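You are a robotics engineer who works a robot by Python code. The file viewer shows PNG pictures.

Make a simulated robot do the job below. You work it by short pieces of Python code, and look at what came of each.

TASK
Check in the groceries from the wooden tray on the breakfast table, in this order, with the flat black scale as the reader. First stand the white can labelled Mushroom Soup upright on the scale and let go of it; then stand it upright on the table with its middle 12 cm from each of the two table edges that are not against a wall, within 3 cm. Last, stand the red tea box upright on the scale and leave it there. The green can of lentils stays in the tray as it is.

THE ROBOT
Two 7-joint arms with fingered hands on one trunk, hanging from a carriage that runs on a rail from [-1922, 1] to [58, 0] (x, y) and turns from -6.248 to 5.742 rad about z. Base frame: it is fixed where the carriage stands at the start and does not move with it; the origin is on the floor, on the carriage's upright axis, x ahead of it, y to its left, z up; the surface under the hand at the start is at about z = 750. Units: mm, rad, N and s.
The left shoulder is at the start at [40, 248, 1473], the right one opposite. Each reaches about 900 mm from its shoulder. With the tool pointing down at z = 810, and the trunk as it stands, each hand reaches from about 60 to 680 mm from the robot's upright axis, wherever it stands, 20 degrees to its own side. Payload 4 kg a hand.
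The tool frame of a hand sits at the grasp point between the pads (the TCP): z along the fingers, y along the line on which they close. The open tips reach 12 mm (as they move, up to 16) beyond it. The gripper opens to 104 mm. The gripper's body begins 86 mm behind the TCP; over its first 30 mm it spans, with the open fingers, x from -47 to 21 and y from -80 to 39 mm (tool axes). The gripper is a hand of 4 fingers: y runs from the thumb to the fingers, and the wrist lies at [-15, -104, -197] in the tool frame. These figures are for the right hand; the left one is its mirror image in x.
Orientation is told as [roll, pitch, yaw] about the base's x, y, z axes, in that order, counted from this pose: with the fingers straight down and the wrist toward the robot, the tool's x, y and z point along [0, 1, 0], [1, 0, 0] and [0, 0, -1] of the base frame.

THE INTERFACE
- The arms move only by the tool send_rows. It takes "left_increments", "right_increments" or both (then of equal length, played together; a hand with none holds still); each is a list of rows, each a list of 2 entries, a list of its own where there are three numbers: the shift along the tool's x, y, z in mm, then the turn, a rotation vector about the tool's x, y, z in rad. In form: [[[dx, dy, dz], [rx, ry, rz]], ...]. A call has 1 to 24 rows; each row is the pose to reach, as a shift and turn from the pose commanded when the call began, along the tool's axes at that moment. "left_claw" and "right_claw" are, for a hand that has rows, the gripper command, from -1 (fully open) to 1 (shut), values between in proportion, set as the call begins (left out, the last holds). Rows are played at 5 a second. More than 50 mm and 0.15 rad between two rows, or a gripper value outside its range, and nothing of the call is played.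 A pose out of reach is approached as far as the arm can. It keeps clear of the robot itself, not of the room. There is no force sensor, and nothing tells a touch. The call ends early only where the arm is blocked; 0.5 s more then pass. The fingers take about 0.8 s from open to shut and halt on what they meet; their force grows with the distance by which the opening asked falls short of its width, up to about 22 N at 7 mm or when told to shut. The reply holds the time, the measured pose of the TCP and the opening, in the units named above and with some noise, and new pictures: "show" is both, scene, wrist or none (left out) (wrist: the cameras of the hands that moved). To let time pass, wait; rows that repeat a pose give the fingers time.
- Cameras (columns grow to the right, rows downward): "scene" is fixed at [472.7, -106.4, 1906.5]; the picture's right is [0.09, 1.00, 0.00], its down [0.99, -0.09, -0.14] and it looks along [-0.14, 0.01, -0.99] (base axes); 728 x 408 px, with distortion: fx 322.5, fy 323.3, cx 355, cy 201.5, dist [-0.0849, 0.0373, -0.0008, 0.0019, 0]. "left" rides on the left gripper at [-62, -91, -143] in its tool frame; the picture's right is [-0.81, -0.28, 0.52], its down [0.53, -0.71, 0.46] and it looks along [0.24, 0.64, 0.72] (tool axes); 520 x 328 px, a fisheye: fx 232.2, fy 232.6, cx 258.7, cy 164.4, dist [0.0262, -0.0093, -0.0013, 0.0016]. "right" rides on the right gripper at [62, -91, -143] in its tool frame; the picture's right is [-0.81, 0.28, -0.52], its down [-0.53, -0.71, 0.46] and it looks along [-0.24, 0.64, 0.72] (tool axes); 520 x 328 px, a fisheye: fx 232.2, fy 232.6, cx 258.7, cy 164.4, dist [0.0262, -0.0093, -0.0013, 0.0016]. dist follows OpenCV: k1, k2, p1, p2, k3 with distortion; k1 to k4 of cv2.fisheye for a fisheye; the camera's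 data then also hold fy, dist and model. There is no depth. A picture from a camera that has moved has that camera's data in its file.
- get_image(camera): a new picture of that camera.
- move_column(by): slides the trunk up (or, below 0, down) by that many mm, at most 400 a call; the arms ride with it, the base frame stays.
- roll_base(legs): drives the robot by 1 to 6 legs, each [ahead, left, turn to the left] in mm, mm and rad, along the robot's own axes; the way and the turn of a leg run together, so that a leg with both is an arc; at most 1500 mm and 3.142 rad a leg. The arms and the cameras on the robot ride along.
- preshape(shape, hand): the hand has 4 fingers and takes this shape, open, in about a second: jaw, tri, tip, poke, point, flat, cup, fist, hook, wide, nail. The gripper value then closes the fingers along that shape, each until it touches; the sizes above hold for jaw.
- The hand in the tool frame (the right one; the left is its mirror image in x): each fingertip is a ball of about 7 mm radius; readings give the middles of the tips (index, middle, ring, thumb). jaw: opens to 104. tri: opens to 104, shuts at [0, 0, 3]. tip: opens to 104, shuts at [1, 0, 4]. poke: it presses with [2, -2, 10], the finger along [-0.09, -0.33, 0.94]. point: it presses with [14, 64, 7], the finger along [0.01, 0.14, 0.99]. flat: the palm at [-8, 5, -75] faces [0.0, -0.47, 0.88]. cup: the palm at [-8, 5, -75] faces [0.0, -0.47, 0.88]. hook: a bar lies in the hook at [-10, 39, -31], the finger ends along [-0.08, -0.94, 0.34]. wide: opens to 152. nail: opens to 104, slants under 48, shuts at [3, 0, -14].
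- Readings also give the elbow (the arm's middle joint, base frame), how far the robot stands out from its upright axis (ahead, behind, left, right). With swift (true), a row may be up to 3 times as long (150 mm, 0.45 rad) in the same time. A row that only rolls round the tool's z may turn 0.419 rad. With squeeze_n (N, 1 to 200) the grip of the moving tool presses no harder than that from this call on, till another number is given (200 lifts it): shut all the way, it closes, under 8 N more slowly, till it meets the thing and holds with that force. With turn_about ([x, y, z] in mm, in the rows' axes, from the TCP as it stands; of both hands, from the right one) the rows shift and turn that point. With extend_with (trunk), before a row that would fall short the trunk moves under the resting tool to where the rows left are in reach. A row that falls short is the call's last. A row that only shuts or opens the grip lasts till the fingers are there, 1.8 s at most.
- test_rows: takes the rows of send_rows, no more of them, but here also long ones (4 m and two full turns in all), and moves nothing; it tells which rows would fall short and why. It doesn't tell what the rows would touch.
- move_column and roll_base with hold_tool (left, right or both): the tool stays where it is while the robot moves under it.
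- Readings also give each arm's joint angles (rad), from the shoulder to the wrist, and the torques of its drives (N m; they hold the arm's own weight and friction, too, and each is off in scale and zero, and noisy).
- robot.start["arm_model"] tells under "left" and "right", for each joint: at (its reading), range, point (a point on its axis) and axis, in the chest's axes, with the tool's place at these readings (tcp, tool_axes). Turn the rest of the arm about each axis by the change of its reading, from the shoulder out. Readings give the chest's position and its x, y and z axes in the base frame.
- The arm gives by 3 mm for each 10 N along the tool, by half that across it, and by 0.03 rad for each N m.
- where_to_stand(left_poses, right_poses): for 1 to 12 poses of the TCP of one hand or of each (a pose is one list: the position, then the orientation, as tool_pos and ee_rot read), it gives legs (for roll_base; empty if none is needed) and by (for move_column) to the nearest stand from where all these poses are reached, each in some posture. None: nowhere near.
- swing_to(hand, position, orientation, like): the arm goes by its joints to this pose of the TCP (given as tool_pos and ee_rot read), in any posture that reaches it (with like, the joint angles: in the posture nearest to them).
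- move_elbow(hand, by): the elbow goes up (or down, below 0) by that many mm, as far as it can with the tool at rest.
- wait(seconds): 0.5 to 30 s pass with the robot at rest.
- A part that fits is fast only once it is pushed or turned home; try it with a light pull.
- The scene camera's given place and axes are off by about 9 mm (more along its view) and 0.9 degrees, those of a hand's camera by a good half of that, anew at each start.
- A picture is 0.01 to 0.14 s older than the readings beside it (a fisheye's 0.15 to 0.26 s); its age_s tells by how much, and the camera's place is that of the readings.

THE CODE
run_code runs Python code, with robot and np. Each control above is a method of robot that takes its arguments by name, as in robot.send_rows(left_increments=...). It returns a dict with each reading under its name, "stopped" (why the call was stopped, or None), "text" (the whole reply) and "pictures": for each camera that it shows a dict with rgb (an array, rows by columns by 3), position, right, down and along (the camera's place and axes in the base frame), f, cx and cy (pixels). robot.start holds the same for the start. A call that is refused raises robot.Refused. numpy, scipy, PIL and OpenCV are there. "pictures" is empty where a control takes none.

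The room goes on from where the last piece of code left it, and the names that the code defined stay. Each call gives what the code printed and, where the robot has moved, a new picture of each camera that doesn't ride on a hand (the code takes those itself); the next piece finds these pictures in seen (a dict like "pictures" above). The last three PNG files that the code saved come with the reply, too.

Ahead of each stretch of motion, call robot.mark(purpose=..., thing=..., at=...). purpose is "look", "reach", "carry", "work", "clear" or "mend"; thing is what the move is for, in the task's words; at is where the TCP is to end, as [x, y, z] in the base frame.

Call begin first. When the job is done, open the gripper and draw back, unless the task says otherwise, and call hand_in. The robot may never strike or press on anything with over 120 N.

Request:
begin()

```text
The code runs in /workdir/runs/start0.
time: 0.0
left_tool_pos: [386.6, -38.8, 1021.4]
left_ee_rot: [0.001, -0.001, 0.0]
left_opening: 103.4
left_shape: jaw
left_fingertips: [[-5.3, 58.1, 2.2], [10.6, 59.0, 4.0], [27.6, 60.0, -0.7], [0.0, -58.3, 2.5]]
left_joint angles: [0.18, 0.178, -1.026, 1.897, -0.309, -1.504, 1.028]
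left_joint torques: [6.27, -4.56, 1.76, 9.85, -0.43, 0.36, 0.01]
left_elbow: [112.3, 282.3, 1155.5]
right_tool_pos: [284.4, -401.3, 1074.1]
right_ee_rot: [0.0, 0.0, 0.002]
right_opening: 103.6
right_shape: jaw
right_fingertips: [[5.9, 58.0, 3.0], [-11.3, 58.8, 3.6], [-28.0, 58.6, -0.4], [-0.1, -58.6, 1.1]]
right_joint angles: [-0.848, 0.328, 0.553, 2.417, 0.679, -1.049, -0.101]
right_joint torques: [-2.27, 4.64, 4.17, 6.99, 0.09, 0.62, 0.03]
right_elbow: [-167.6, -367.2, 1254.3]
trunk travel left (down, up): [-675.0, 88.0]
robot x, y, heading: [3.4, 1.3, 0.004]
stands out: [463.0, 240.0, 350.0, 461.0]
chest position: [-0.1, -0.8, 1473.1]
chest axes: [[1.0, 0.0, 0.0], [0.0, 1.0, 0.0], [0.0, 0.0, 1.0]]
at 0 s; pictures: scene
```

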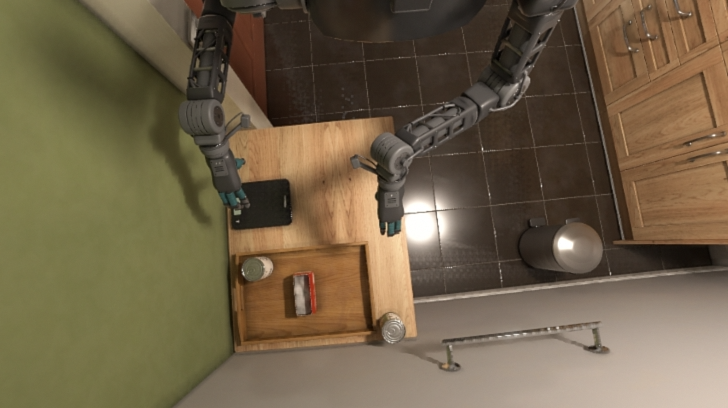

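```python
from PIL import Image
import cv2
print(robot.start.keys())
print(robot.start['arm_model'])
P={}
for c in ['scene','left','right']:
    r=robot.get_image(camera=c)
    p=r['pictures'][c]; P[c]=p
    print({k:v for k,v in p.items() if k!='rgb'})
im=Image.fromarray(P['scene']['rgb']).crop((190,90,450,380)).resize((1040,1160),Image.LANCZOS); im.save('s.png')
Image.fromarray(P['left']['rgb']).resize((1040,656),Image.LANCZOS).save('l.png')
Image.fromarray(P['right']['rgb']).resize((1040,656),Image.LANCZOS).save('r.png')
```

```text
dict_keys(['stopped', 'text', 'time', 'left_tool_pos', 'left_ee_rot', 'left_opening', 'left_shape', 'left_fingertips', 'left_joint angles', 'left_joint torques', 'left_elbow', 'right_tool_pos', 'right_ee_rot', 'right_opening', 'right_shape', 'right_fingertips', 'right_joint angles', 'right_joint torques', 'right_elbow', 'trunk travel left (down, up)', 'robot x, y, heading', 'stands out', 'chest position', 'chest axes', 'pictures', 'arm_model'])
{'left': {'at': [0.1789, 0.17785, -1.0266, 1.89717, -0.30892, -1.50412, 1.02782], 'range': [[-1.15192, 2.96706], [-0.40143, 2.56563], [-2.56563, 2.56563], [0.03491, 2.51327], [-2.86234, 2.86234], [-2.00713, 2.00713], [-3.00197, 3.00197]], 'point': [[40.0, 176.5, 0.0], [40.0, 248.3, 0.0], [57.1, 265.5, -94.3], [113.3, 279.8, -316.0], [174.6, 180.5, -315.9], [282.6, -23.7, -254.5], [315.7, -23.7, -298.5]], 'axis': [[0.0, -1.0, 0.0], [0.984, 0.0, 0.178], [-0.1752, -0.1769, 0.9685], [-0.8256, -0.5095, -0.2424], [-0.4519, 0.8543, -0.2567], [-0.6838, -0.5165, -0.5154], [-0.6017, -0.0002, 0.7987]], 'slides': [False, False, False, False, False, False, False], 'tcp': [387.0, -38.6, -451.8], 'tool_axes': [[-0.0001, 1.0, 0.0002], [1.0, 0.0001, -0.0001], [-0.0001, 0.0002, -1.0]]}, 'right': {'at': [-0.8484, 0.32812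, 0.55275, 2.41798, 0.67911, -1.04842, -0.10105], 'range': [[-1.15192, 2.96706], [-0.40143, 2.56563], [-2.56563, 2.56563], [0.03491, 2.51327], [-2.86234, 2.86234], [-2.00713, 2.00713], [-3.00197, 3.00197]], 'point': [[40.0, -176.5, 0.0], [40.0, -248.3, 0.0], [-29.1, -279.6, -60.9], [-169.2, -368.1, -219.3], [-56.5, -396.0, -230.6], [179.8, -416.9, -201.9], [212.9, -416.9, -245.8]], 'axis': [[0.0, -1.0, 0.0], [-0.6612, 0.0, 0.7502], [-0.7102, -0.3223, -0.626], [-0.1414, -0.8057, 0.5752], [0.9889, -0.0876, 0.1204], [-0.0807, -0.9949, -0.0605], [0.6018, -0.0002, -0.7987]], 'slides': [False, False, False, False, False, False, False], 'tcp': [284.2, -402.0, -399.1], 'tool_axes': [[0.0001, 1.0, -0.0002], [1.0, -0.0001, -0.0001], [-0.0001, -0.0002, -1.0]]}}
{'position': array([ 472.7, -106.4, 1906.5]), 'right': array([0.0933, 0.9956, 0.    ]), 'down': array([ 0.9863, -0.0924, -0.1368]), 'along': array([-0.1362,  0.0128, -0.9906]), 'f': 322.5, 'cx': 355.0, 'cy': 201.5, 'fy': 323.3, 'dist': array([-0.0849,  0.0373, -0.0008,  0.0019,  0.    ]), 'model': 'radial', 'age_s': 0.052}
{'position': array([ 295.9, -102. , 1163.8]), 'right': array([-0.2757, -0.8106, -0.5167]), 'down': array([-0.7127,  0.5331, -0.4561]), 'along': array([ 0.6451,  0.2424, -0.7246]), 'f': 232.2, 'cx': 258.7, 'cy': 164.4, 'fy': 232.6, 'dist': array([ 0.0262, -0.0093, -0.0013,  0.0016]), 'model': 'fisheye', 'age_s': 0.201}
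{'position': array([ 192. , -339.7, 1218.5]), 'right': array([ 0.2754, -0.8102,  0.5174]), 'down': array([-0.7132, -0.5331, -0.4551]), 'along': array([ 0.6446, -0.2437, -0.7247]), 'f': 232.2, 'cx': 258.7, 'cy': 164.4, 'fy': 232.6, 'dist': array([ 0.0262, -0.0093, -0.0013,  0.0016]), 'model': 'fisheye', 'age_s': 0.232}
at 0 s; pictures: s.png, l.png, r.png
```

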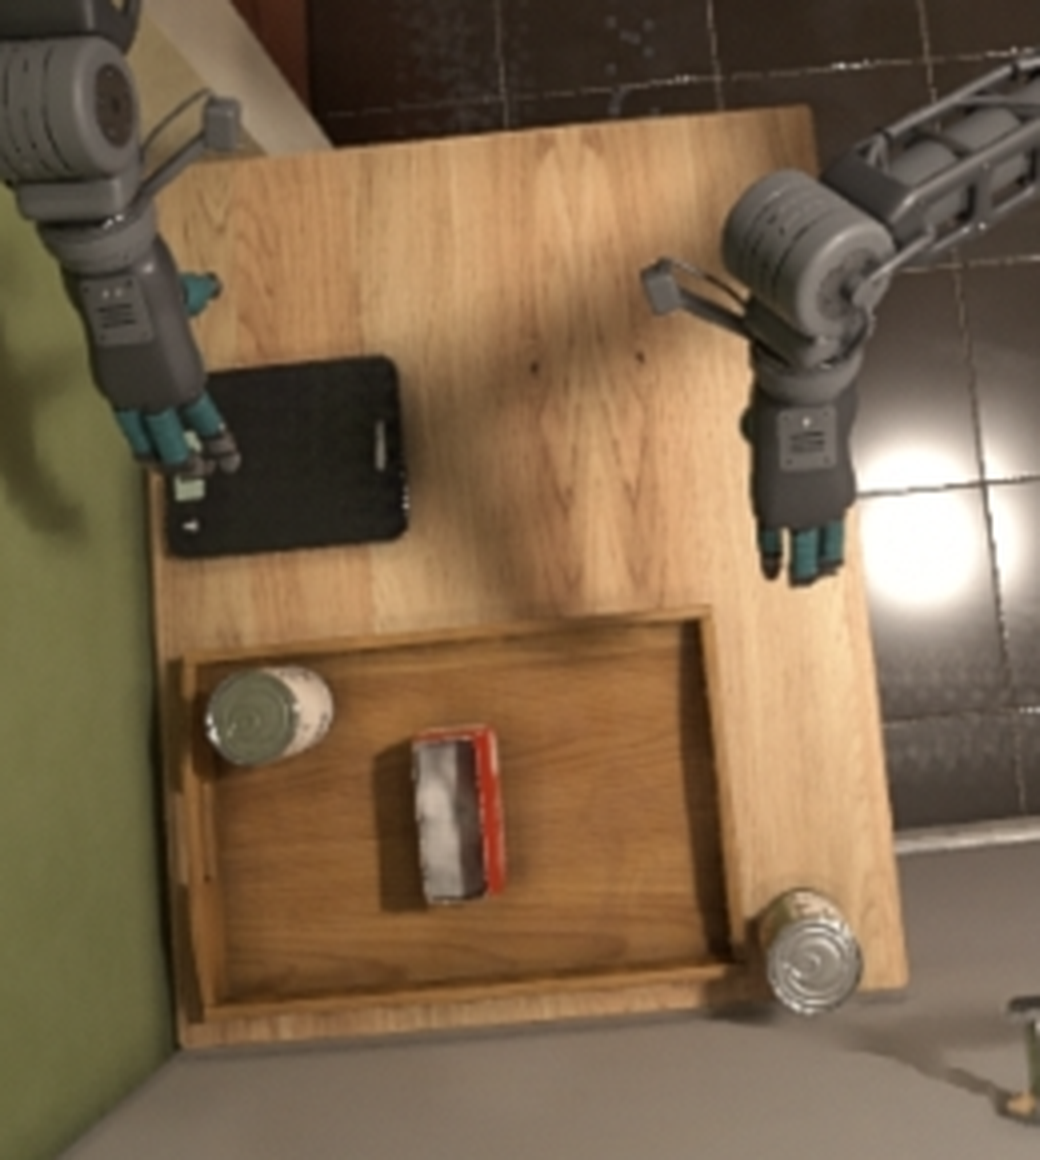

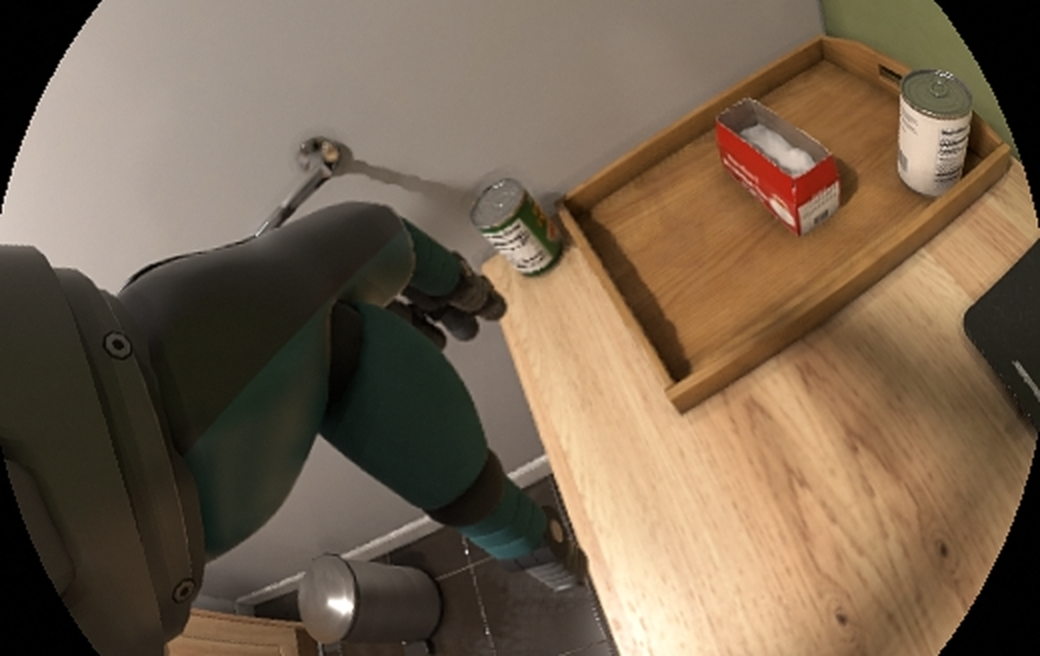

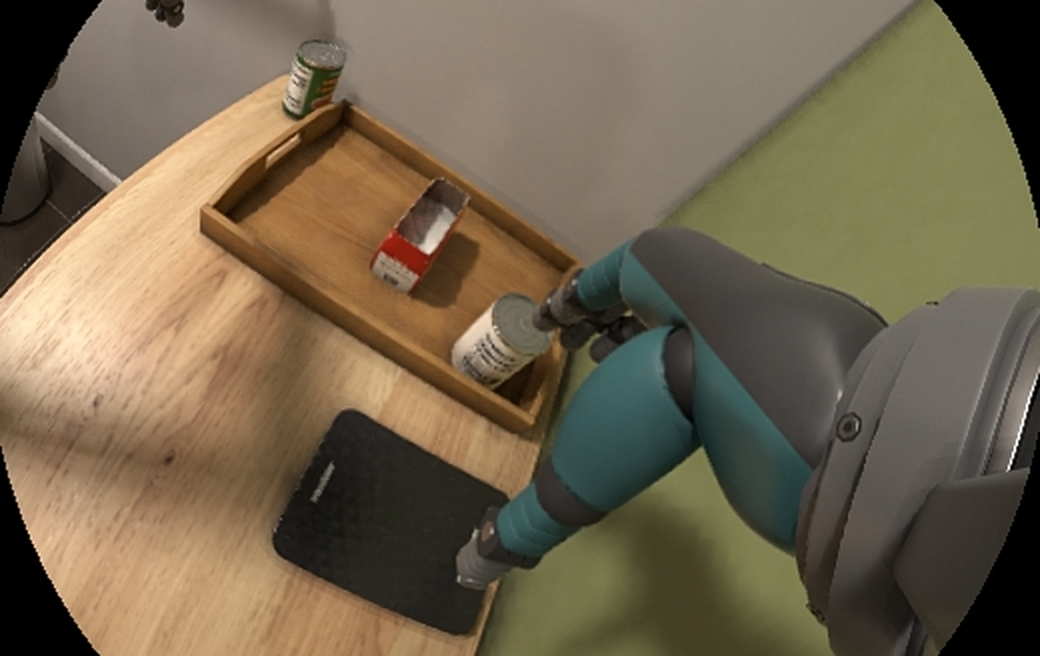

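```python
from scipy.spatial.transform import Rotation as Rot
from scipy.optimize import least_squares
def avg(c,n=6):
    ims=[];p=None
    for i in range(n):
        p=robot.get_image(camera=c)['pictures'][c]; ims.append(p['rgb'].astype(float))
    q=dict(p); q['rgb']=np.clip(np.mean(ims,0),0,255).astype(np.uint8); return q
def RR(p): return np.array([p['right'],p['down'],p['along']],float)
def KK(p): return np.array([[p['f'],0,p['cx']],[0,p['fy'],p['cy']],[0,0,1.]])
def ray(p,uv):
    pt=np.array(uv,float).reshape(1,1,2)
    if p['model']=='fisheye': n=cv2.fisheye.undistortPoints(pt,KK(p),np.array(p['dist'],float))[0,0]
    else: n=cv2.undistortPointsIter(pt,KK(p),np.array(p['dist'],float),None,None,(3,100,1e-9))[0,0]
    d=RR(p).T@np.array([n[0],n[1],1]); return d/np.linalg.norm(d)
def proj(p,X):
    X=np.atleast_2d(np.array(X,float)); c=(X-p['position'])@RR(p).T
    if p['model']=='fisheye':
        r=np.hypot(c[:,0],c[:,1]); th=np.arctan2(r,c[:,2]); k=p['dist']
        td=th*(1+k[0]*th**2+k[1]*th**4+k[2]*th**6+k[3]*th**8)
        return np.c_[p['f']*td*c[:,0]/r+p['cx'],p['fy']*td*c[:,1]/r+p['cy']]
    return cv2.projectPoints(c.reshape(-1,1,3),np.zeros(3),np.zeros(3),KK(p),np.array(p['dist'],float))[0].reshape(-1,2)
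def onz(p,uv,z):
    d=ray(p,uv); return p['position']+d*(z-p['position'][2])/d[2]
def tri(obs):
    A=np.zeros((3,3));b=np.zeros(3)
    for p,uv in obs:
        d=ray(p,uv);M=np.eye(3)-np.outer(d,d);A+=M;b+=M@p['position']
    X=np.linalg.solve(A,b)
    return X,[np.round(proj(p,X)[0]-uv,1) for p,uv in obs]
from PIL import ImageDraw
def crop(p,box,s,name,pts=None,grid=10,gain=1):
    im=Image.fromarray(np.clip(p['rgb']*float(gain),0,255).astype(np.uint8)).crop(box).resize(((box[2]-box[0])*s,(box[3]-box[1])*s),Image.BICUBIC)
    d=ImageDraw.Draw(im)
    if grid:
        for u in range(-(-box[0]//grid)*grid,box[2],grid):
            x=(u-box[0]+.5)*s; d.line([(x,0),(x,8)],fill='cyan'); d.text((x+2,8),str(u),fill='cyan')
        for v in range(-(-box[1]//grid)*grid,box[3],grid):
            y=(v-box[1]+.5)*s; d.line([(0,y),(8,y)],fill='cyan'); d.text((10,y-5),str(v),fill='cyan')
    if pts is not None:
        for u,v in pts:
            x=(u-box[0]+.5)*s;y=(v-box[1]+.5)*s; d.ellipse([x-1.5,y-1.5,x+1.5,y+1.5],fill='lime')
    im.save(name)
P0={c:avg(c) for c in ['scene','left','right']}
crop(P0['scene'],(220,230,430,365),6,'s.png')
crop(P0['left'],(330,10,520,150),6,'l.png')
crop(P0['right'],(130,10,310,220),5,'r.png')
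```

```text
at 0 s; pictures: s.png, l.png, r.png
```

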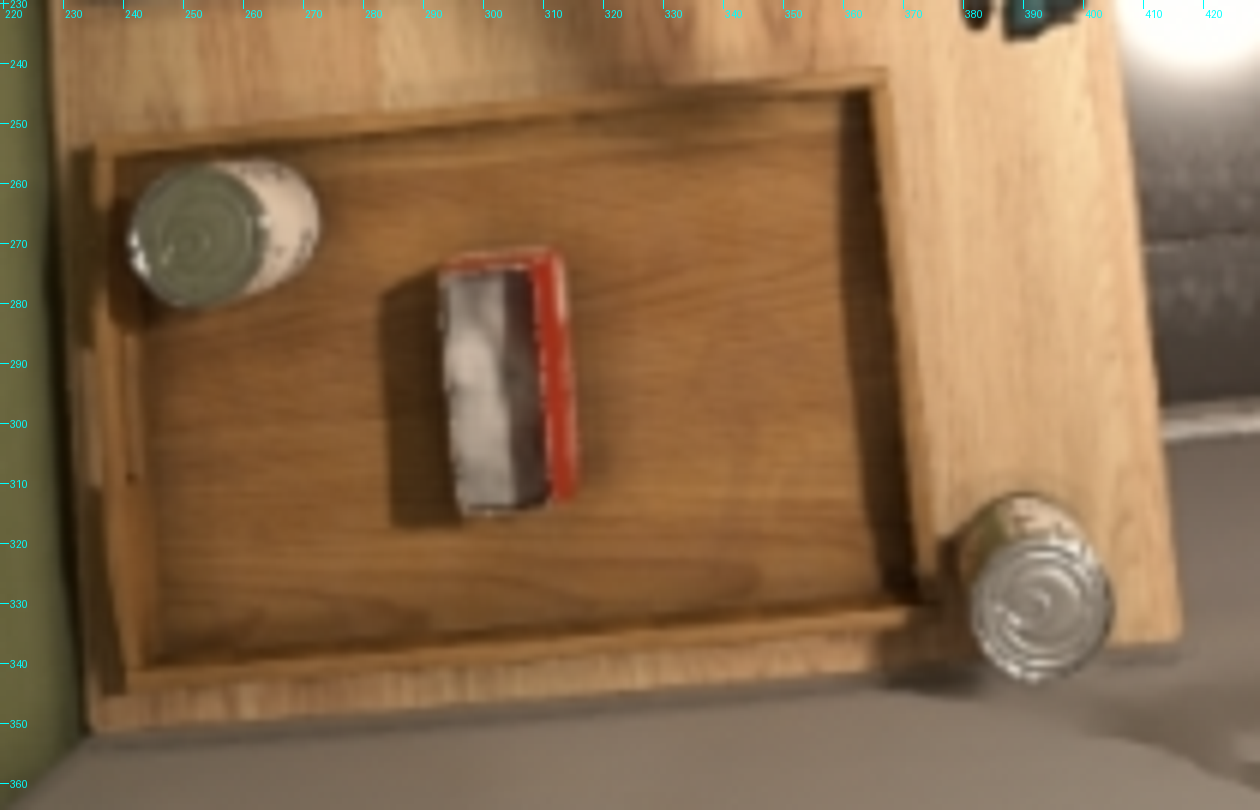

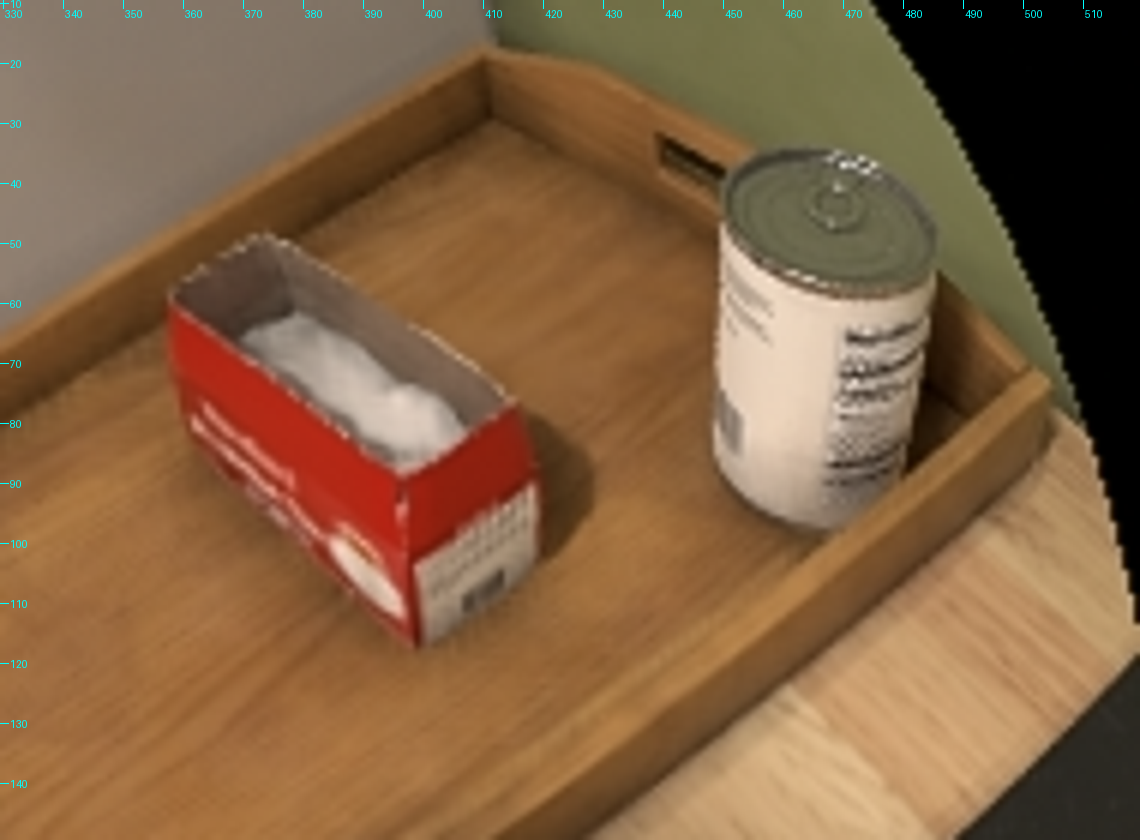

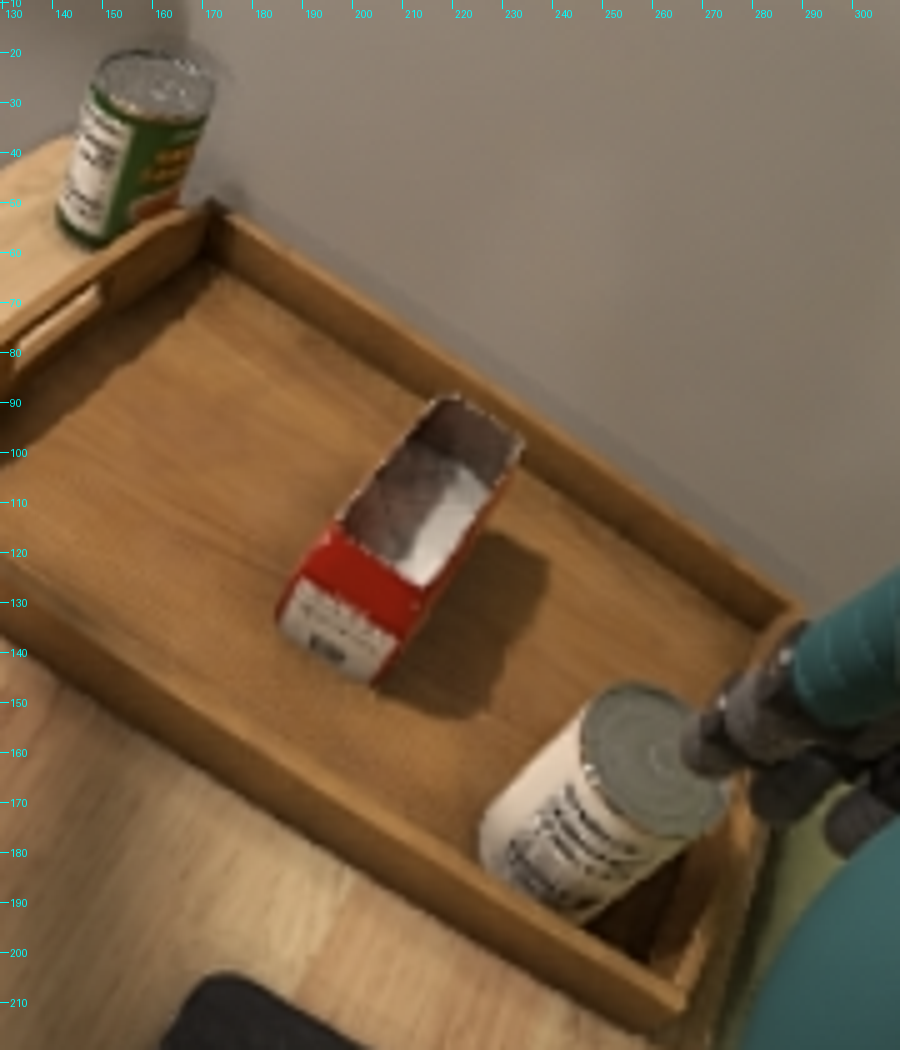

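```python
crop(P0['scene'],(215,105,425,260),6,'s.png')
crop(P0['left'],(220,70,520,328),4,'l.png')
crop(P0['right'],(0,90,290,328),4,'r.png')
```

```text
at 0 s; pictures: s.png, l.png, r.png
```

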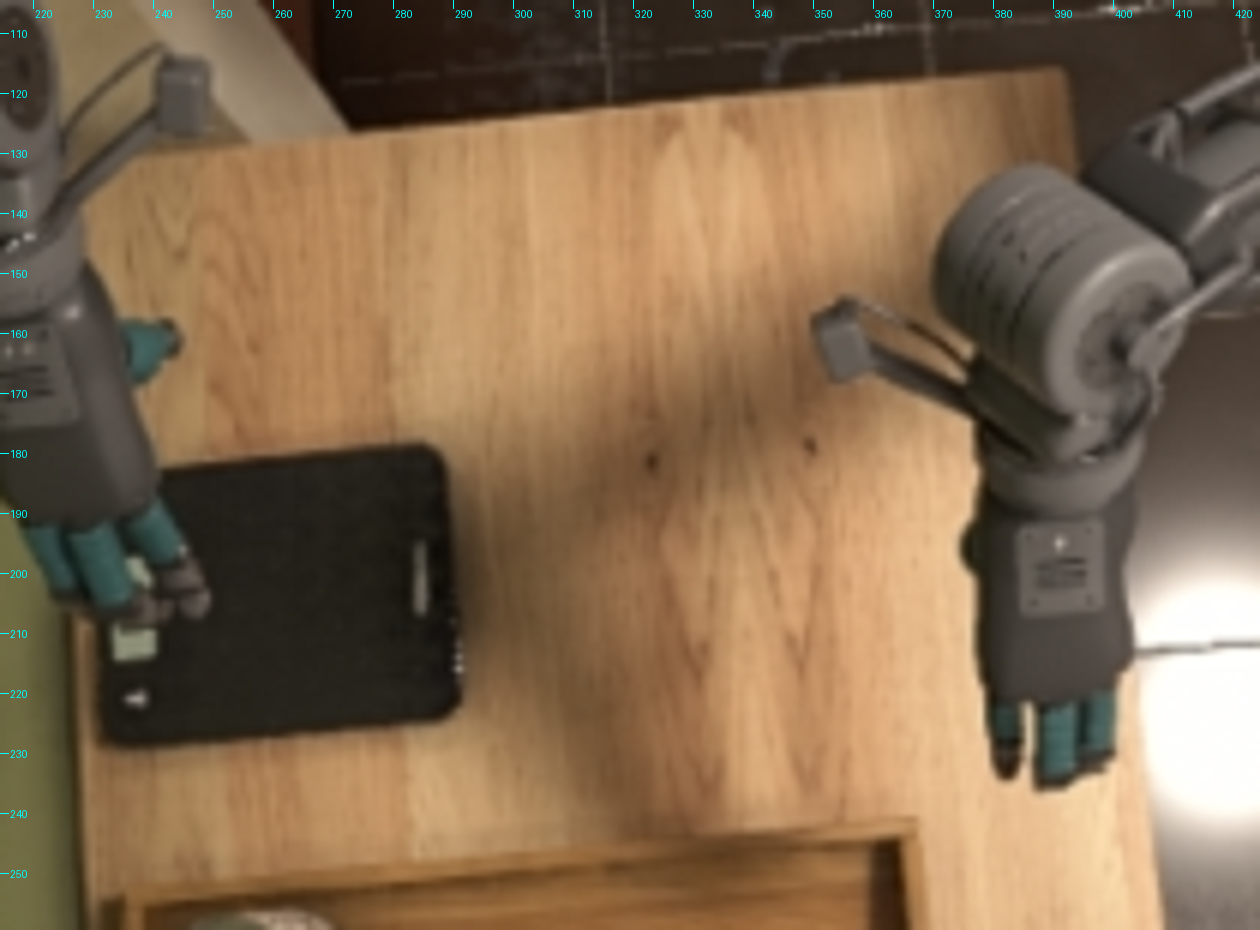

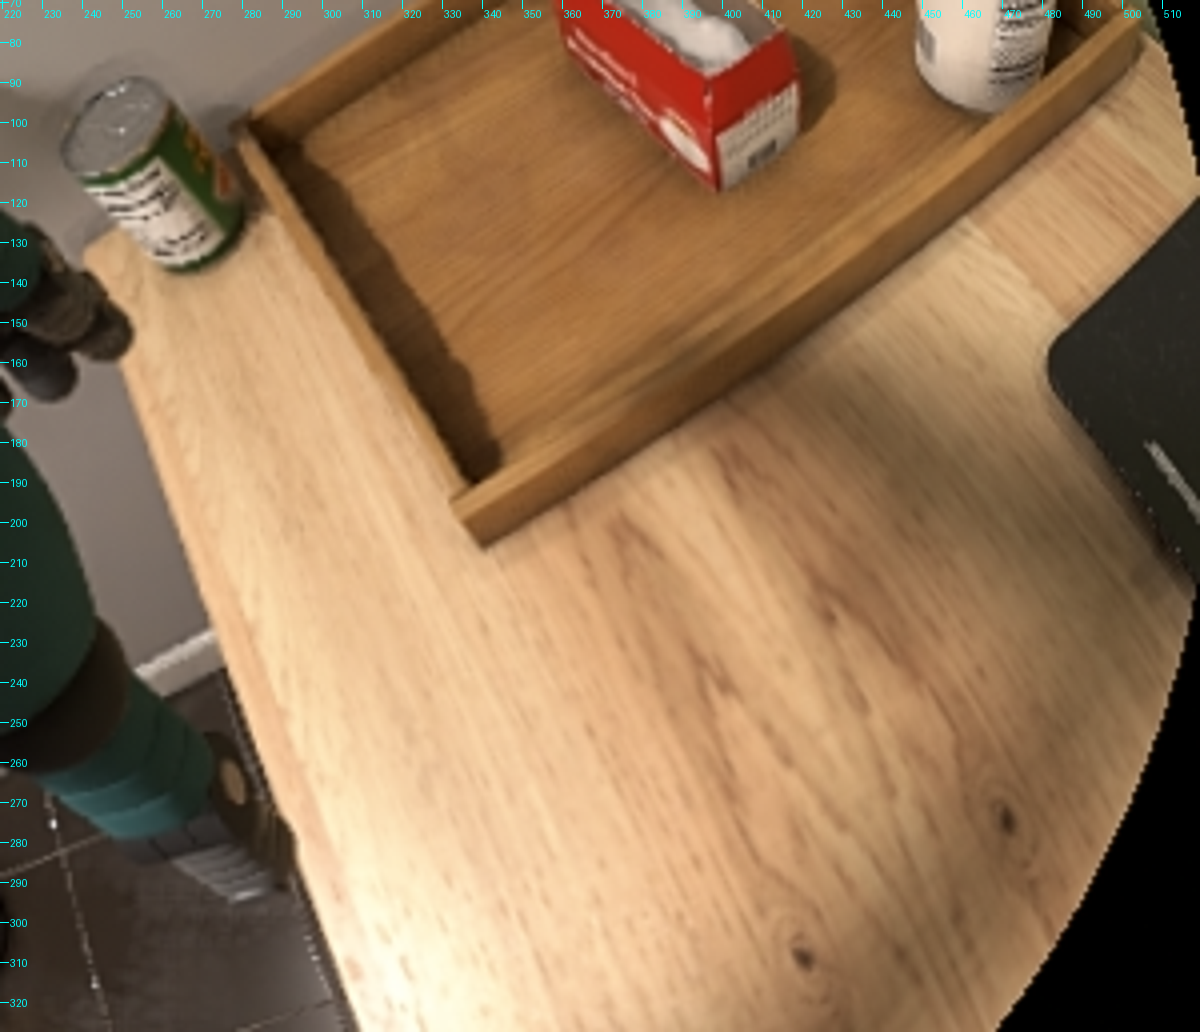

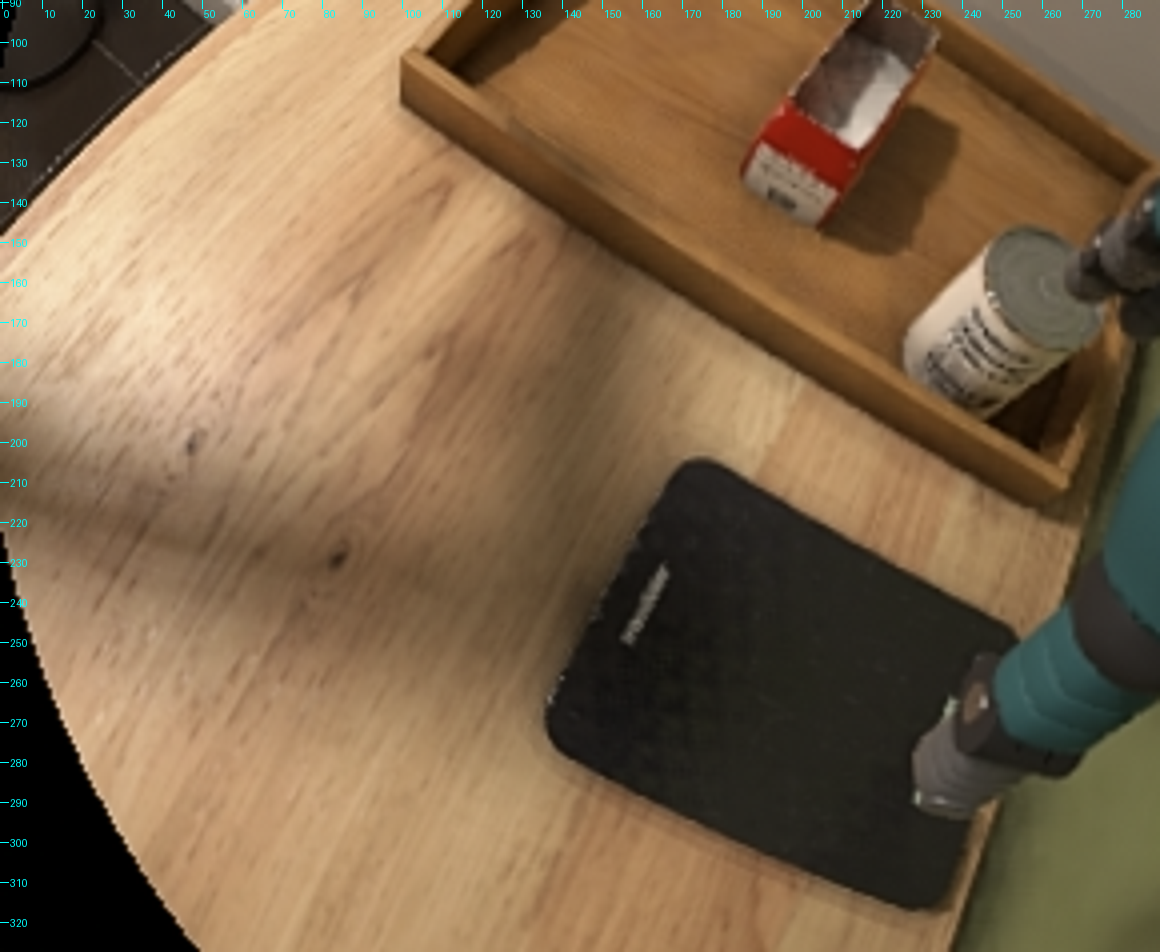

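```python
OBS={
'knotA':{'scene':(323.2,181.3),'left':(471.5,274.8),'right':(84,229)},
'knotB':{'scene':(349.5,178.7),'left':(420.3,309.0),'right':(47.3,200.3)},
'trayNLtop':{'scene':(367.3,240.7),'left':(332.3,196.5),'right':(100,104)},
'trayNLbot':{'left':(340.3,206.5),'right':(100,115.3)},
'trayNRtop':{'scene':(235.3,253.3),'left':(504.3,73.2),'right':(266,212)},
'trayFRtop':{'scene':(240.5,345),'left':(410.5,16.8),'right':(290,130.5)},
'logoF':{'scene':(284.7,207.2),'left':(507,180.3),'right':(165.8,231.3)},
'logoN':{'scene':(284.5,194.7),'right':(156,250.3)},
'tabFL':{'scene':(416.3,335.8),'left':(240,132.8)},
'boxNL':{'scene':(308.3,273.7),'left':(396.5,89.2),'right':(196.5,113.5)},
'boxNR':{'scene':(293.2,274.5),'left':(415.3,76.2),'right':(213.9,127.5)},
'boxFL':{'scene':(311.2,314),'left':(357.8,58.2),'right':(218.5,88.1)},
'boxFR':{'scene':(296.3,315.8),'left':(373.7,48.5),'right':(234.3,97.9)},
'boxNLb':{'left':(399,117.3),'right':(184.9,132.9)},
'boxNRb':{'left':(419.5,102),'right':(204.5,146.3)},
'can':{'scene':(252.3,268.8),'left':(467.5,46.2),'right':(260.5,161.5)},
'green':{'scene':(393,331.2),'left':(248.5,101),'right':(160.1,26.5)},
}
for k,o in OBS.items():
    X,res=tri([(P0[c],uv) for c,uv in o.items()]); print(k,X.round(1),res)
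def adj(p,d):
    q=dict(p); q['position']=np.array(p['position'])+d[:3]; R=Rot.from_rotvec(d[3:]).as_matrix()
    for k in ['right','down','along']: q[k]=R@np.array(p[k])
    return q
cams=['scene','left','right']; names=list(OBS)
sig={'scene':np.array([5,5,8,.009,.009,.009]),'left':np.array([3,3,3,.006,.006,.006]),'right':np.array([3,3,3,.006,.006,.006])}
X0=np.array([tri([(P0[c],uv) for c,uv in OBS[k].items()])[0] for k in names])
def f(x):
    C={c:adj(P0[c],x[6*i:6*i+6]*sig[c]) for i,c in enumerate(cams)}
    X=x[18:].reshape(-1,3); r=list(x[:18])
    for k,Xk in zip(names,X):
        for c,uv in OBS[k].items(): r+=list((proj(C[c],Xk)[0]-uv)/0.6)
    for k in ['knotA','knotB','trayNLbot','tabFL']: r.append((X[names.index(k),2]-750)/3)
    # fingertips seen by the scene camera
    return np.array(r)
s=least_squares(f,np.r_[np.zeros(18),X0.ravel()],loss='soft_l1')
C0={c:adj(P0[c],s.x[6*i:6*i+6]*sig[c]) for i,c in enumerate(cams)}
print(s.x[:18].reshape(3,6).round(2))
XX=dict(zip(names,s.x[18:].reshape(-1,3)))
for k in names: print(k,XX[k].round(1),[np.round(proj(C0[c],XX[k])[0]-uv,1) for c,uv in OBS[k].items()])
for nm,uv in [('NL',(392.2,115.7)),('N1',(240,130)),('N2',(320,121.5)),('FL',(416.3,335.8)),('L1',(407.5,250)),('FR',(234,351)),('R1',(228,230))]:
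    print(nm,onz(C0['scene'],uv,750).round(1),onz(P0['scene'],uv,750).round(1))
```

```text
knotA [ 232.9 -215.2  748.7] [array([-3.9,  1.5]), array([-3.4,  2.3]), array([-4.8, -0.7])]
knotB [ 232.  -116.5  738.2] [array([-3.3,  2. ]), array([-4.2,  2.1]), array([-3.8,  0.7])]
trayNLtop [466.7 -76.  785.6] [array([-3.7,  2.8]), array([-0.9,  4.9]), array([-3. , -2.1])]
trayNLbot [468.9 -83.4 740.3] [array([-0.1, -0.3]), array([-0.2,  0.2])]
trayNRtop [ 457.4 -528.6  802.9] [array([-3.1, -0.8]), array([-0.4,  1.6]), array([-2.4, -3. ])]
trayFRtop [ 763.7 -532.8  796.8] [array([-3.6, -0.9]), array([-1.2,  2. ]), array([-0.9, -2. ])]
logoF [ 314.5 -354.3  777.6] [array([-3.5,  0.3]), array([-1.3,  1.7]), array([-4.2, -2.4])]
logoN [ 271.1 -353.8  761.6] [array([-2.9,  1.4]), array([-6. , -0.7])]
tabFL [804.   65.6 750.9] [array([-3.,  1.]), array([-2.9,  2.4])]
boxNL [ 548.7 -279.9  843.6] [array([-4.2,  0.7]), array([-1.8,  2. ]), array([-3.7, -2. ])]
boxNR [ 546.5 -329.1  843. ] [array([-4.1,  0.5]), array([-0.6,  2.9]), array([-3.2, -3.1])]
boxFL [ 676.9 -282.2  839.3] [array([-4.5,  0.4]), array([-1.4,  3.2]), array([-2. , -2.6])]
boxFR [ 678.4 -330.2  839. ] [array([-4.2,  0.4]), array([-1. ,  2.3]), array([-2.5, -2.4])]
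boxNLb [ 551.9 -285.3  760.5] [array([-0. , -0.1]), array([-0.1,  0.1])]
boxNRb [ 550.5 -344.8  762.7] [array([0.2, 0.6]), array([ 0.4, -0.4])]
can [ 513.5 -450.2  871.4] [array([-3.2, -0.3]), array([-0.1,  2.1]), array([-2.5, -3. ])]
green [756.4 -24.9 850.3] [array([-4. ,  1.9]), array([-1.3,  3. ]), array([-1.7, -1.6])]
[[ 0.5  -0.6  -0.21 -1.57 -0.44 -0.08]
 [ 0.22 -0.27 -1.13  0.66 -0.55  0.54]
 [-0.55  0.7   2.13  0.13 -0.06  0.03]]
knotA [ 235.9 -219.9  750.1] [array([-0.1, -0. ]), array([-0.1, -0.1]), array([-0.2,  0.1])]
knotB [ 236.1 -122.6  750.4] [array([0.1, 0. ]), array([-0., -0.]), array([-0. ,  0.1])]
trayNLtop [468.2 -81.3 794.7] [array([0.1, 0.8]), array([0.7, 0.9]), array([ 0.2, -1.8])]
trayNLbot [465.5 -82.5 750. ] [array([-0.1, -0.2]), array([-0.2,  0.2])]
trayNRtop [ 467.  -544.6  787.6] [array([-0.1, -0.1]), array([0.1, 0.3]), array([ 0.2, -0.3])]
trayFRtop [ 776.8 -544.3  789.5] [array([ 0.1, -0.2]), array([-0.4,  0.2]), array([0.8, 0.1])]
logoF [ 318.3 -362.4  766.1] [array([ 0.3, -0.4]), array([-0.1, -0. ]), array([0.2, 0. ])]
logoN [ 274.6 -361.9  765.7] [array([-0.2,  0.1]), array([-0.1, -0. ])]
tabFL [808.1  57.1 749.3] [array([ 0.1, -0.2]), array([ 0. , -0.2])]
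boxNL [ 554.4 -285.2  840. ] [array([-0.1, -0. ]), array([-0.3, -0.7]), array([-0.8,  0.8])]
boxNR [ 554.2 -335.6  837.8] [array([-0.1,  0.4]), array([0.3, 0.2]), array([-0.1, -0.4])]
boxFL [ 683.4 -287.4  837.6] [array([-0.3, -0.2]), array([-0.1,  0.5]), array([ 0.4, -0.3])]
boxFR [ 686.4 -336.1  835.6] [array([-0.1,  0.1]), array([ 0. , -0.1]), array([-0.3,  0. ])]
boxNLb [ 552.4 -282.   762.1] [array([-0.2, -0.6]), array([-0.5,  0.5])]
boxNRb [ 552.9 -342.1  762.2] [array([-0., -0.]), array([-0.,  0.])]
can [ 523.  -460.6  862.7] [array([0.3, 0.3]), array([0.3, 0.1]), array([ 0.1, -0.1])]
green [756.4 -30.  854.6] [array([ 0.1, -0.2]), array([-0.1,  0.1]), array([0.3, 0.1])]
NL [ 11.2  58.9 750. ] [  1.6  78.9 750. ]
N1 [   7.1 -520.5  750. ] [   1.2 -500.8  750. ]
N2 [   6.8 -213.5  750. ] [  -1.1 -194.7  750. ]
FL [808.4  56.5 750. ] [802.   76.5 750. ]
L1 [511.3  58.3 750. ] [504.3  78.3 750. ]
FR [ 807.3 -584.8  750. ] [ 798.8 -562.8  750. ]
R1 [ 380.9 -581.6  750. ] [ 374.5 -560.5  750. ]
at 0 s; pictures: none, as the robot has not moved
```

```python
def circ(c,r,z,n=36): 
    a=np.linspace(0,2*np.pi,n,endpoint=False); return np.c_[c[0]+r*np.cos(a),c[1]+r*np.sin(a),np.full(n,z)]
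canpts=np.r_[circ((523,-460.6),37,863),circ((523,-460.6),37,760)]
for nm,uv in [('near',(265,180)),('near2',(280,178.6)),('far',(240,228.6)),('far2',(282,224.6)),('left',(289.5,190)),('left2',(291.3,218)),('right',(230.5,215)),('disp',(240.3,213)),('btn',(237.3,220.8))]:
    print(nm,onz(C0['scene'],uv,766).round(1))
for nm,uv in [('near',(170,297.5)),('near',(215,313.5)),('far',(190,210.5)),('far',(240,238.5)),('left',(152,237.5)),('right',(238,305))]:
    print(nm,onz(C0['right'],uv,766).round(1))
crop(C0['scene'],(220,230,330,330),8,'s.png',proj(C0['scene'],canpts))
crop(C0['left'],(420,10,520,120),8,'l.png',proj(C0['left'],canpts))
crop(C0['right'],(200,120,300,220),8,'r.png',proj(C0['right'],canpts))
R0=np.array([[0,1,0],[1,0,0],[0,0,-1.]]).T
def rpy2R(e): return Rot.from_euler('xyz',e).as_matrix()@R0
def R2rpy(R): return Rot.from_matrix(R@R0.T).as_euler('xyz')
cmd={'right':(np.array([284.2,-401.8,1074.0]),R0.copy()),'left':(np.array([386.8,-38.7,1021.3]),R0.copy())}
def mkrows(hand,poses):
    p0,Rc=cmd[hand]
    return [[(Rc.T@(np.array(p)-p0)).tolist(),Rot.from_matrix(Rc.T@R).as_rotvec().tolist()] for p,R in poses]
def test(hand,poses):
    print(robot.test_rows(**{hand+'_increments':mkrows(hand,poses)})['text'])
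test('right',[((523,-460,920),R0),((523,-460,830),R0),((523,-460,890),R0),((297,-440,890),R0),((297,-440,836),R0),((297,-440,870),R0),((128,-62,870),R0),((128,-62,820),R0),((128,-62,910),R0)])
for t in [0,.35,.5]:
    Rb=Rot.from_euler('y',-t).as_matrix()@rpy2R([0,0,-np.pi/2])
    print(t,Rb.round(2),R2rpy(Rb))
    test('right',[((620,-311,880),Rb),((620,-311,810),Rb),((620,-311,870),Rb),((297,-440,870),Rb),((297,-440,815),Rb)])
```

```text
near [ 213.6 -429.3  766. ]
near2 [ 213.9 -373.9  766. ]
far [ 381.2 -530.6  766. ]
far2 [ 380.8 -377.3  766. ]
left [ 259.1 -341.9  766. ]
left2 [ 360.4 -342.3  766. ]
right [ 329.1 -563.2  766. ]
disp [ 325.2 -526.6  766. ]
btn [ 352.3 -539.1  766. ]
near [ 205.  -423.8  766. ]
near [ 210.5 -518.   766. ]
far [ 384.2 -386.1  766. ]
far [ 383.8 -513.1  766. ]
left [ 293.  -343.9  766. ]
right [ 244.4 -559.3  766. ]
every row is in reach
right fingertips at the last pose, as now bent (base frame): [[186.0, -56.0, 907.0], [187.0, -73.0, 906.0], [187.0, -90.0, 910.0], [69.0, -62.0, 908.0]]
0 [[ 1.  0.  0.]
 [ 0. -1.  0.]
 [ 0.  0. -1.]] [ 0.          0.         -1.57079633]
right hand would fall short: row 1, 2, 3 (row 1: the arm is stretched; short by 9.0 mm and 0.035 rad; another posture of the arm reaches the last pose; with extend_with the robot looks for a place from which the rows are in reach)
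right fingertips at the last pose, as now bent (base frame): [[303.0, -498.0, 812.0], [286.0, -499.0, 811.0], [269.0, -499.0, 815.0], [297.0, -381.0, 813.0]]
0.35 [[ 0.94  0.    0.34]
 [ 0.   -1.    0.  ]
 [ 0.34  0.   -0.94]] [ 3.50000000e-01 -2.22044605e-16 -1.57079633e+00]
right hand would fall short: row 2 (row 2: the arm is stretched; short by 22.0 mm and 0.0 rad; another posture of the arm reaches the last pose; with extend_with the robot looks for a place from which the rows are in reach)
right fingertips at the last pose, as now bent (base frame): [[304.0, -498.0, 815.0], [288.0, -499.0, 808.0], [271.0, -499.0, 806.0], [298.0, -381.0, 813.0]]
0.5 [[ 0.88  0.    0.48]
 [ 0.   -1.    0.  ]
 [ 0.48  0.   -0.88]] [ 5.00000000e-01 -2.22044605e-16 -1.57079633e+00]
right hand would fall short: row 2 (row 2: the arm is stretched; short by 10.0 mm and 0.0 rad; another posture of the arm reaches the last pose; with extend_with the robot looks for a place from which the rows are in reach)
right fingertips at the last pose, as now bent (base frame): [[304.0, -498.0, 816.0], [289.0, -499.0, 807.0], [272.0, -499.0, 802.0], [298.0, -381.0, 814.0]]
at 0 s; pictures: scene, s.png, l.png, r.png
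```

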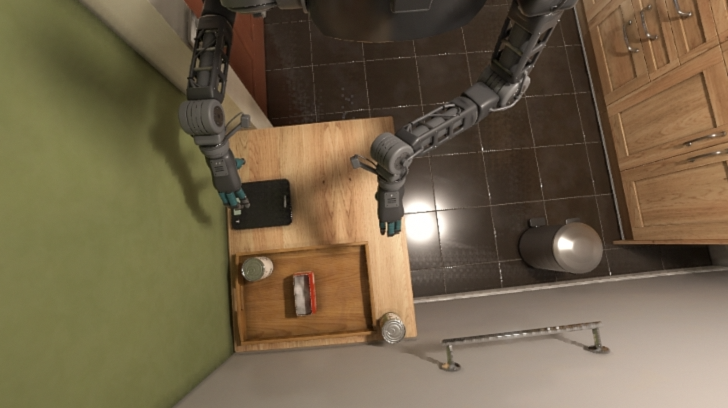

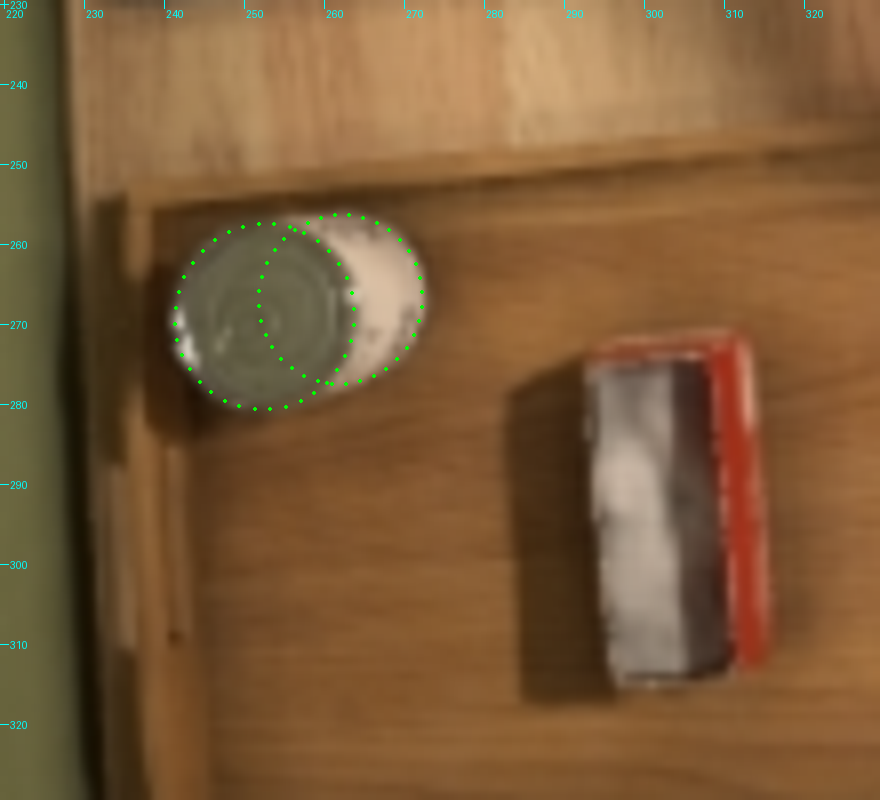

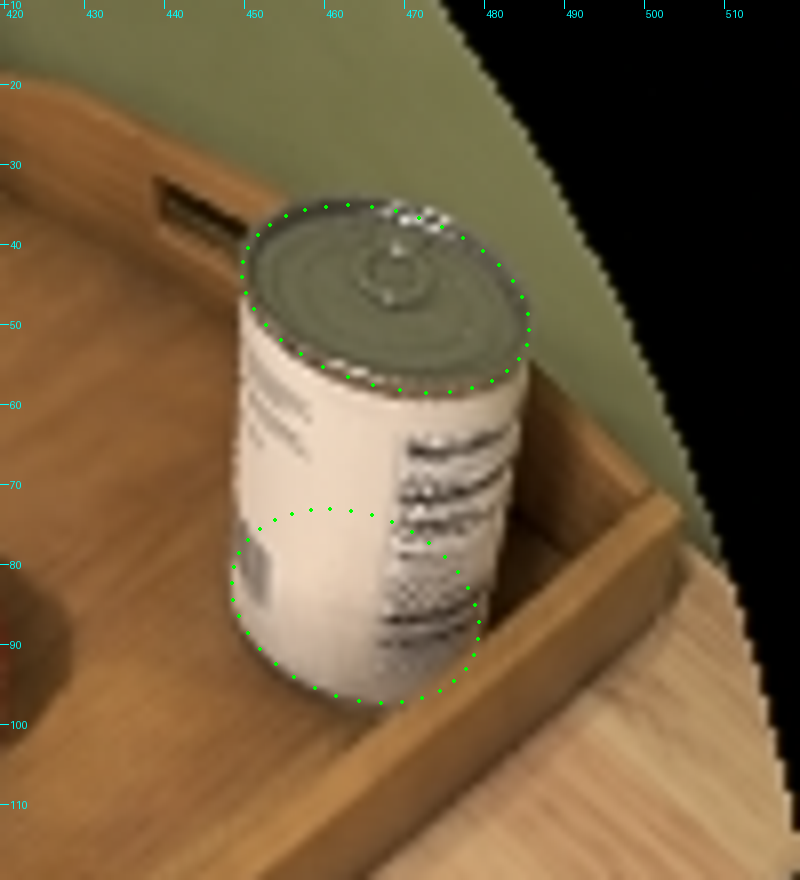

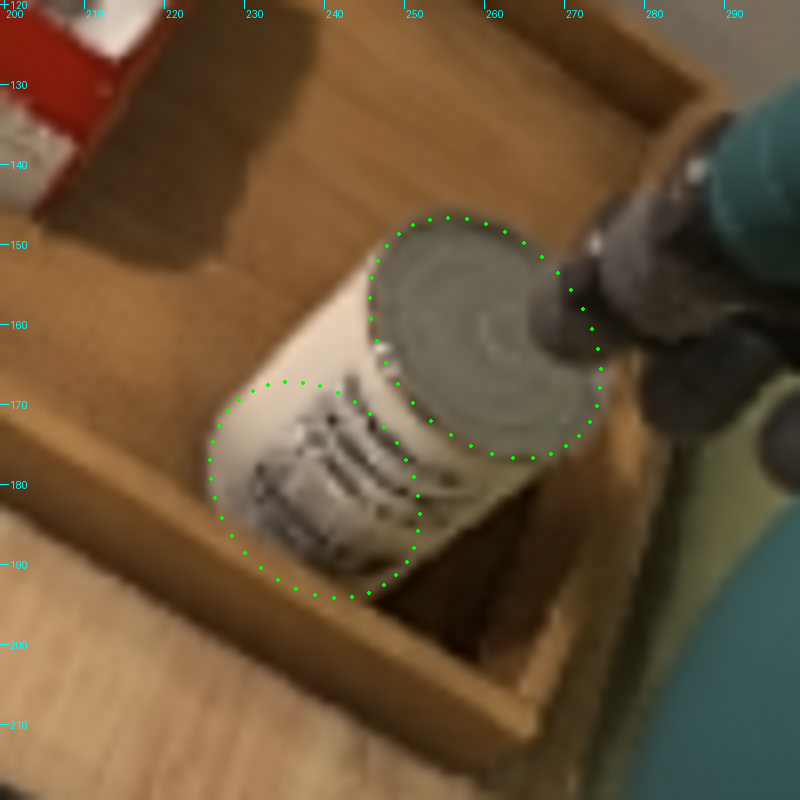

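```python
from scipy.spatial.transform import Slerp
def smooth_path(hand,pts,Rend=None,vmax=42,wmax=.13,blend=40,rot_span=(0,1),slow_end=1.0):
    """polyline with rounded corners, eased speed; returns poses"""
    p0,Rs=cmd[hand]; Rend=Rs if Rend is None else Rend
    W=[p0]+[np.array(p,float) for p in pts]; D=[W[0]]
    for i in range(1,len(W)-1):
        a,b,c=W[i-1],W[i],W[i+1]; la,lc=np.linalg.norm(b-a),np.linalg.norm(c-b)
        ra=min(blend,la*(.5 if i>1 else .7)); rc=min(blend,lc*(.5 if i<len(W)-2 else .7))
        s_=b+(a-b)/la*ra; e=b+(c-b)/lc*rc
        for t in np.linspace(0,1,12): D.append((1-t)**2*s_+2*t*(1-t)*b+t*t*e)
    D.append(W[-1]); D=np.array(D); S=np.r_[0,np.cumsum(np.linalg.norm(np.diff(D,axis=0),axis=1))]
    sl=Slerp([0,1],Rot.from_matrix([Rs,Rend]))
    for n in range(2,60):
        t=(np.arange(n)+.5)/n
        v=np.minimum(1,np.minimum((np.arange(n)+.8)/2.5,(n-np.arange(n)-.3)/(3.0*slow_end)))
        u=np.cumsum(v)/v.sum()
        ps=np.array([np.interp(u*S[-1],S,D[:,k]) for k in range(3)]).T
        w=np.clip((u-rot_span[0])/(rot_span[1]-rot_span[0]),0,1); Rr=sl(w)
        ang=Rot.from_matrix(Rs.T@Rend).magnitude()
        if np.max(np.diff(np.r_[0,u]))*S[-1]<=vmax and np.max(np.diff(np.r_[0,w]))*ang<=wmax: break
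    return [(p,R) for p,R in zip(ps,Rr.as_matrix())]
last=None
def brief(r,hand='right'):
    print('t',r['time'],'stopped',r['stopped'],'pos',r[hand+'_tool_pos'],'rot',r[hand+'_ee_rot'],'open',r[hand+'_opening'],'elbow',r[hand+'_elbow'],'chest',r['chest position'])
    print('  q',r[hand+'_joint angles'],'tq',r[hand+'_joint torques'],'tips',r[hand+'_fingertips'])
def play(hand,poses,claw=None,**kw):
    global last
    assert len(poses)<=24,len(poses)
    a={hand+'_increments':mkrows(hand,poses)}
    if claw is not None: a[hand+'_claw']=claw
    r=robot.send_rows(**a,**kw); last=r
    if r['stopped'] is None: cmd[hand]=(np.array(poses[-1][0],float),poses[-1][1])
    else:
        print(r['text']); cmd[hand]=(np.array(r[hand+'_tool_pos']),rpy2R(r[hand+'_ee_rot']))
    brief(r,hand); return r
ps=smooth_path('right',[(523,-455,950),(523,-455,905)],blend=60)
print(len(ps)); test('right',ps)
robot.mark(purpose='reach',thing='white can labelled Mushroom Soup',at=[523,-455,828])
r=play('right',ps)
P1=avg('right',4)
d_r=s.x[12:18]*sig['right']
C1=adj(P1,d_r)
canpts=np.r_[circ((523,-460.6),37.5,863),circ((523,-460.6),37.5,758)]
crop(C1,(120,60,400,328),4,'r.png',proj(C1,canpts))
crop(P1,(120,60,400,328),4,'r2.png',proj(P1,canpts))
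```

```text
10
every row is in reach
right fingertips at the last pose, as now bent (base frame): [[581.0, -449.0, 902.0], [582.0, -466.0, 901.0], [582.0, -483.0, 905.0], [464.0, -455.0, 903.0]]
time: 2.1
left_tool_pos: [386.7, -38.7, 1021.5]
left_ee_rot: [0.001, -0.001, 0.0]
left_opening: 103.4
left_shape: jaw
left_fingertips: [[-5.3, 58.1, 2.2], [10.6, 59.0, 4.0], [27.6, 60.0, -0.7], [0.0, -58.3, 2.5]]
left_joint angles: [0.18, 0.178, -1.026, 1.897, -0.309, -1.504, 1.028]
left_joint torques: [6.17, -5.23, 1.44, 9.41, -0.44, 0.43, 0.0]
left_elbow: [112.3, 282.3, 1155.5]
right_tool_pos: [326.7, -407.9, 1049.5]
right_ee_rot: [0.002, 0.002, 0.001]
right_opening: 103.7
right_shape: jaw
right_fingertips: [[5.9, 58.0, 3.0], [-11.3, 58.8, 3.6], [-28.0, 58.6, -0.4], [-0.1, -58.6, 1.1]]
right_joint angles: [-0.695, 0.393, 0.459, 2.283, 0.627, -1.058, -0.07]
right_joint torques: [-0.58, 5.48, 4.62, 7.21, 0.16, 0.59, 0.01]
right_elbow: [-125.6, -387.1, 1232.1]
right joints allow a turn about the tool's z of: [1.222, -3.665]
trunk travel left (down, up): [-675.0, 88.0]
robot x, y, heading: [3.5, 1.3, 0.004]
stands out: [463.0, 195.0, 350.0, 472.0]
chest position: [-0.0, -0.8, 1473.0]
chest axes: [[1.0, 0.0002, 0.0], [-0.0002, 1.0, 0.0001], [0.0, -0.0001, 1.0]]
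stopped in row 4 (right hand): the arm was blocked; the commanded pose is now the measured one
t 2.1 stopped stopped in row 4 (right hand): the arm was blocked; the commanded pose is now the measured one pos [326.7, -407.9, 1049.5] rot [0.002, 0.002, 0.001] open 103.7 elbow [-125.6, -387.1, 1232.1] chest [-0.0, -0.8, 1473.0]
  q [-0.695, 0.393, 0.459, 2.283, 0.627, -1.058, -0.07] tq [-0.58, 5.48, 4.62, 7.21, 0.16, 0.59, 0.01] tips [[5.9, 58.0, 3.0], [-11.3, 58.8, 3.6], [-28.0, 58.6, -0.4], [-0.1, -58.6, 1.1]]
at 2 s; pictures: scene, r.png, r2.png
```

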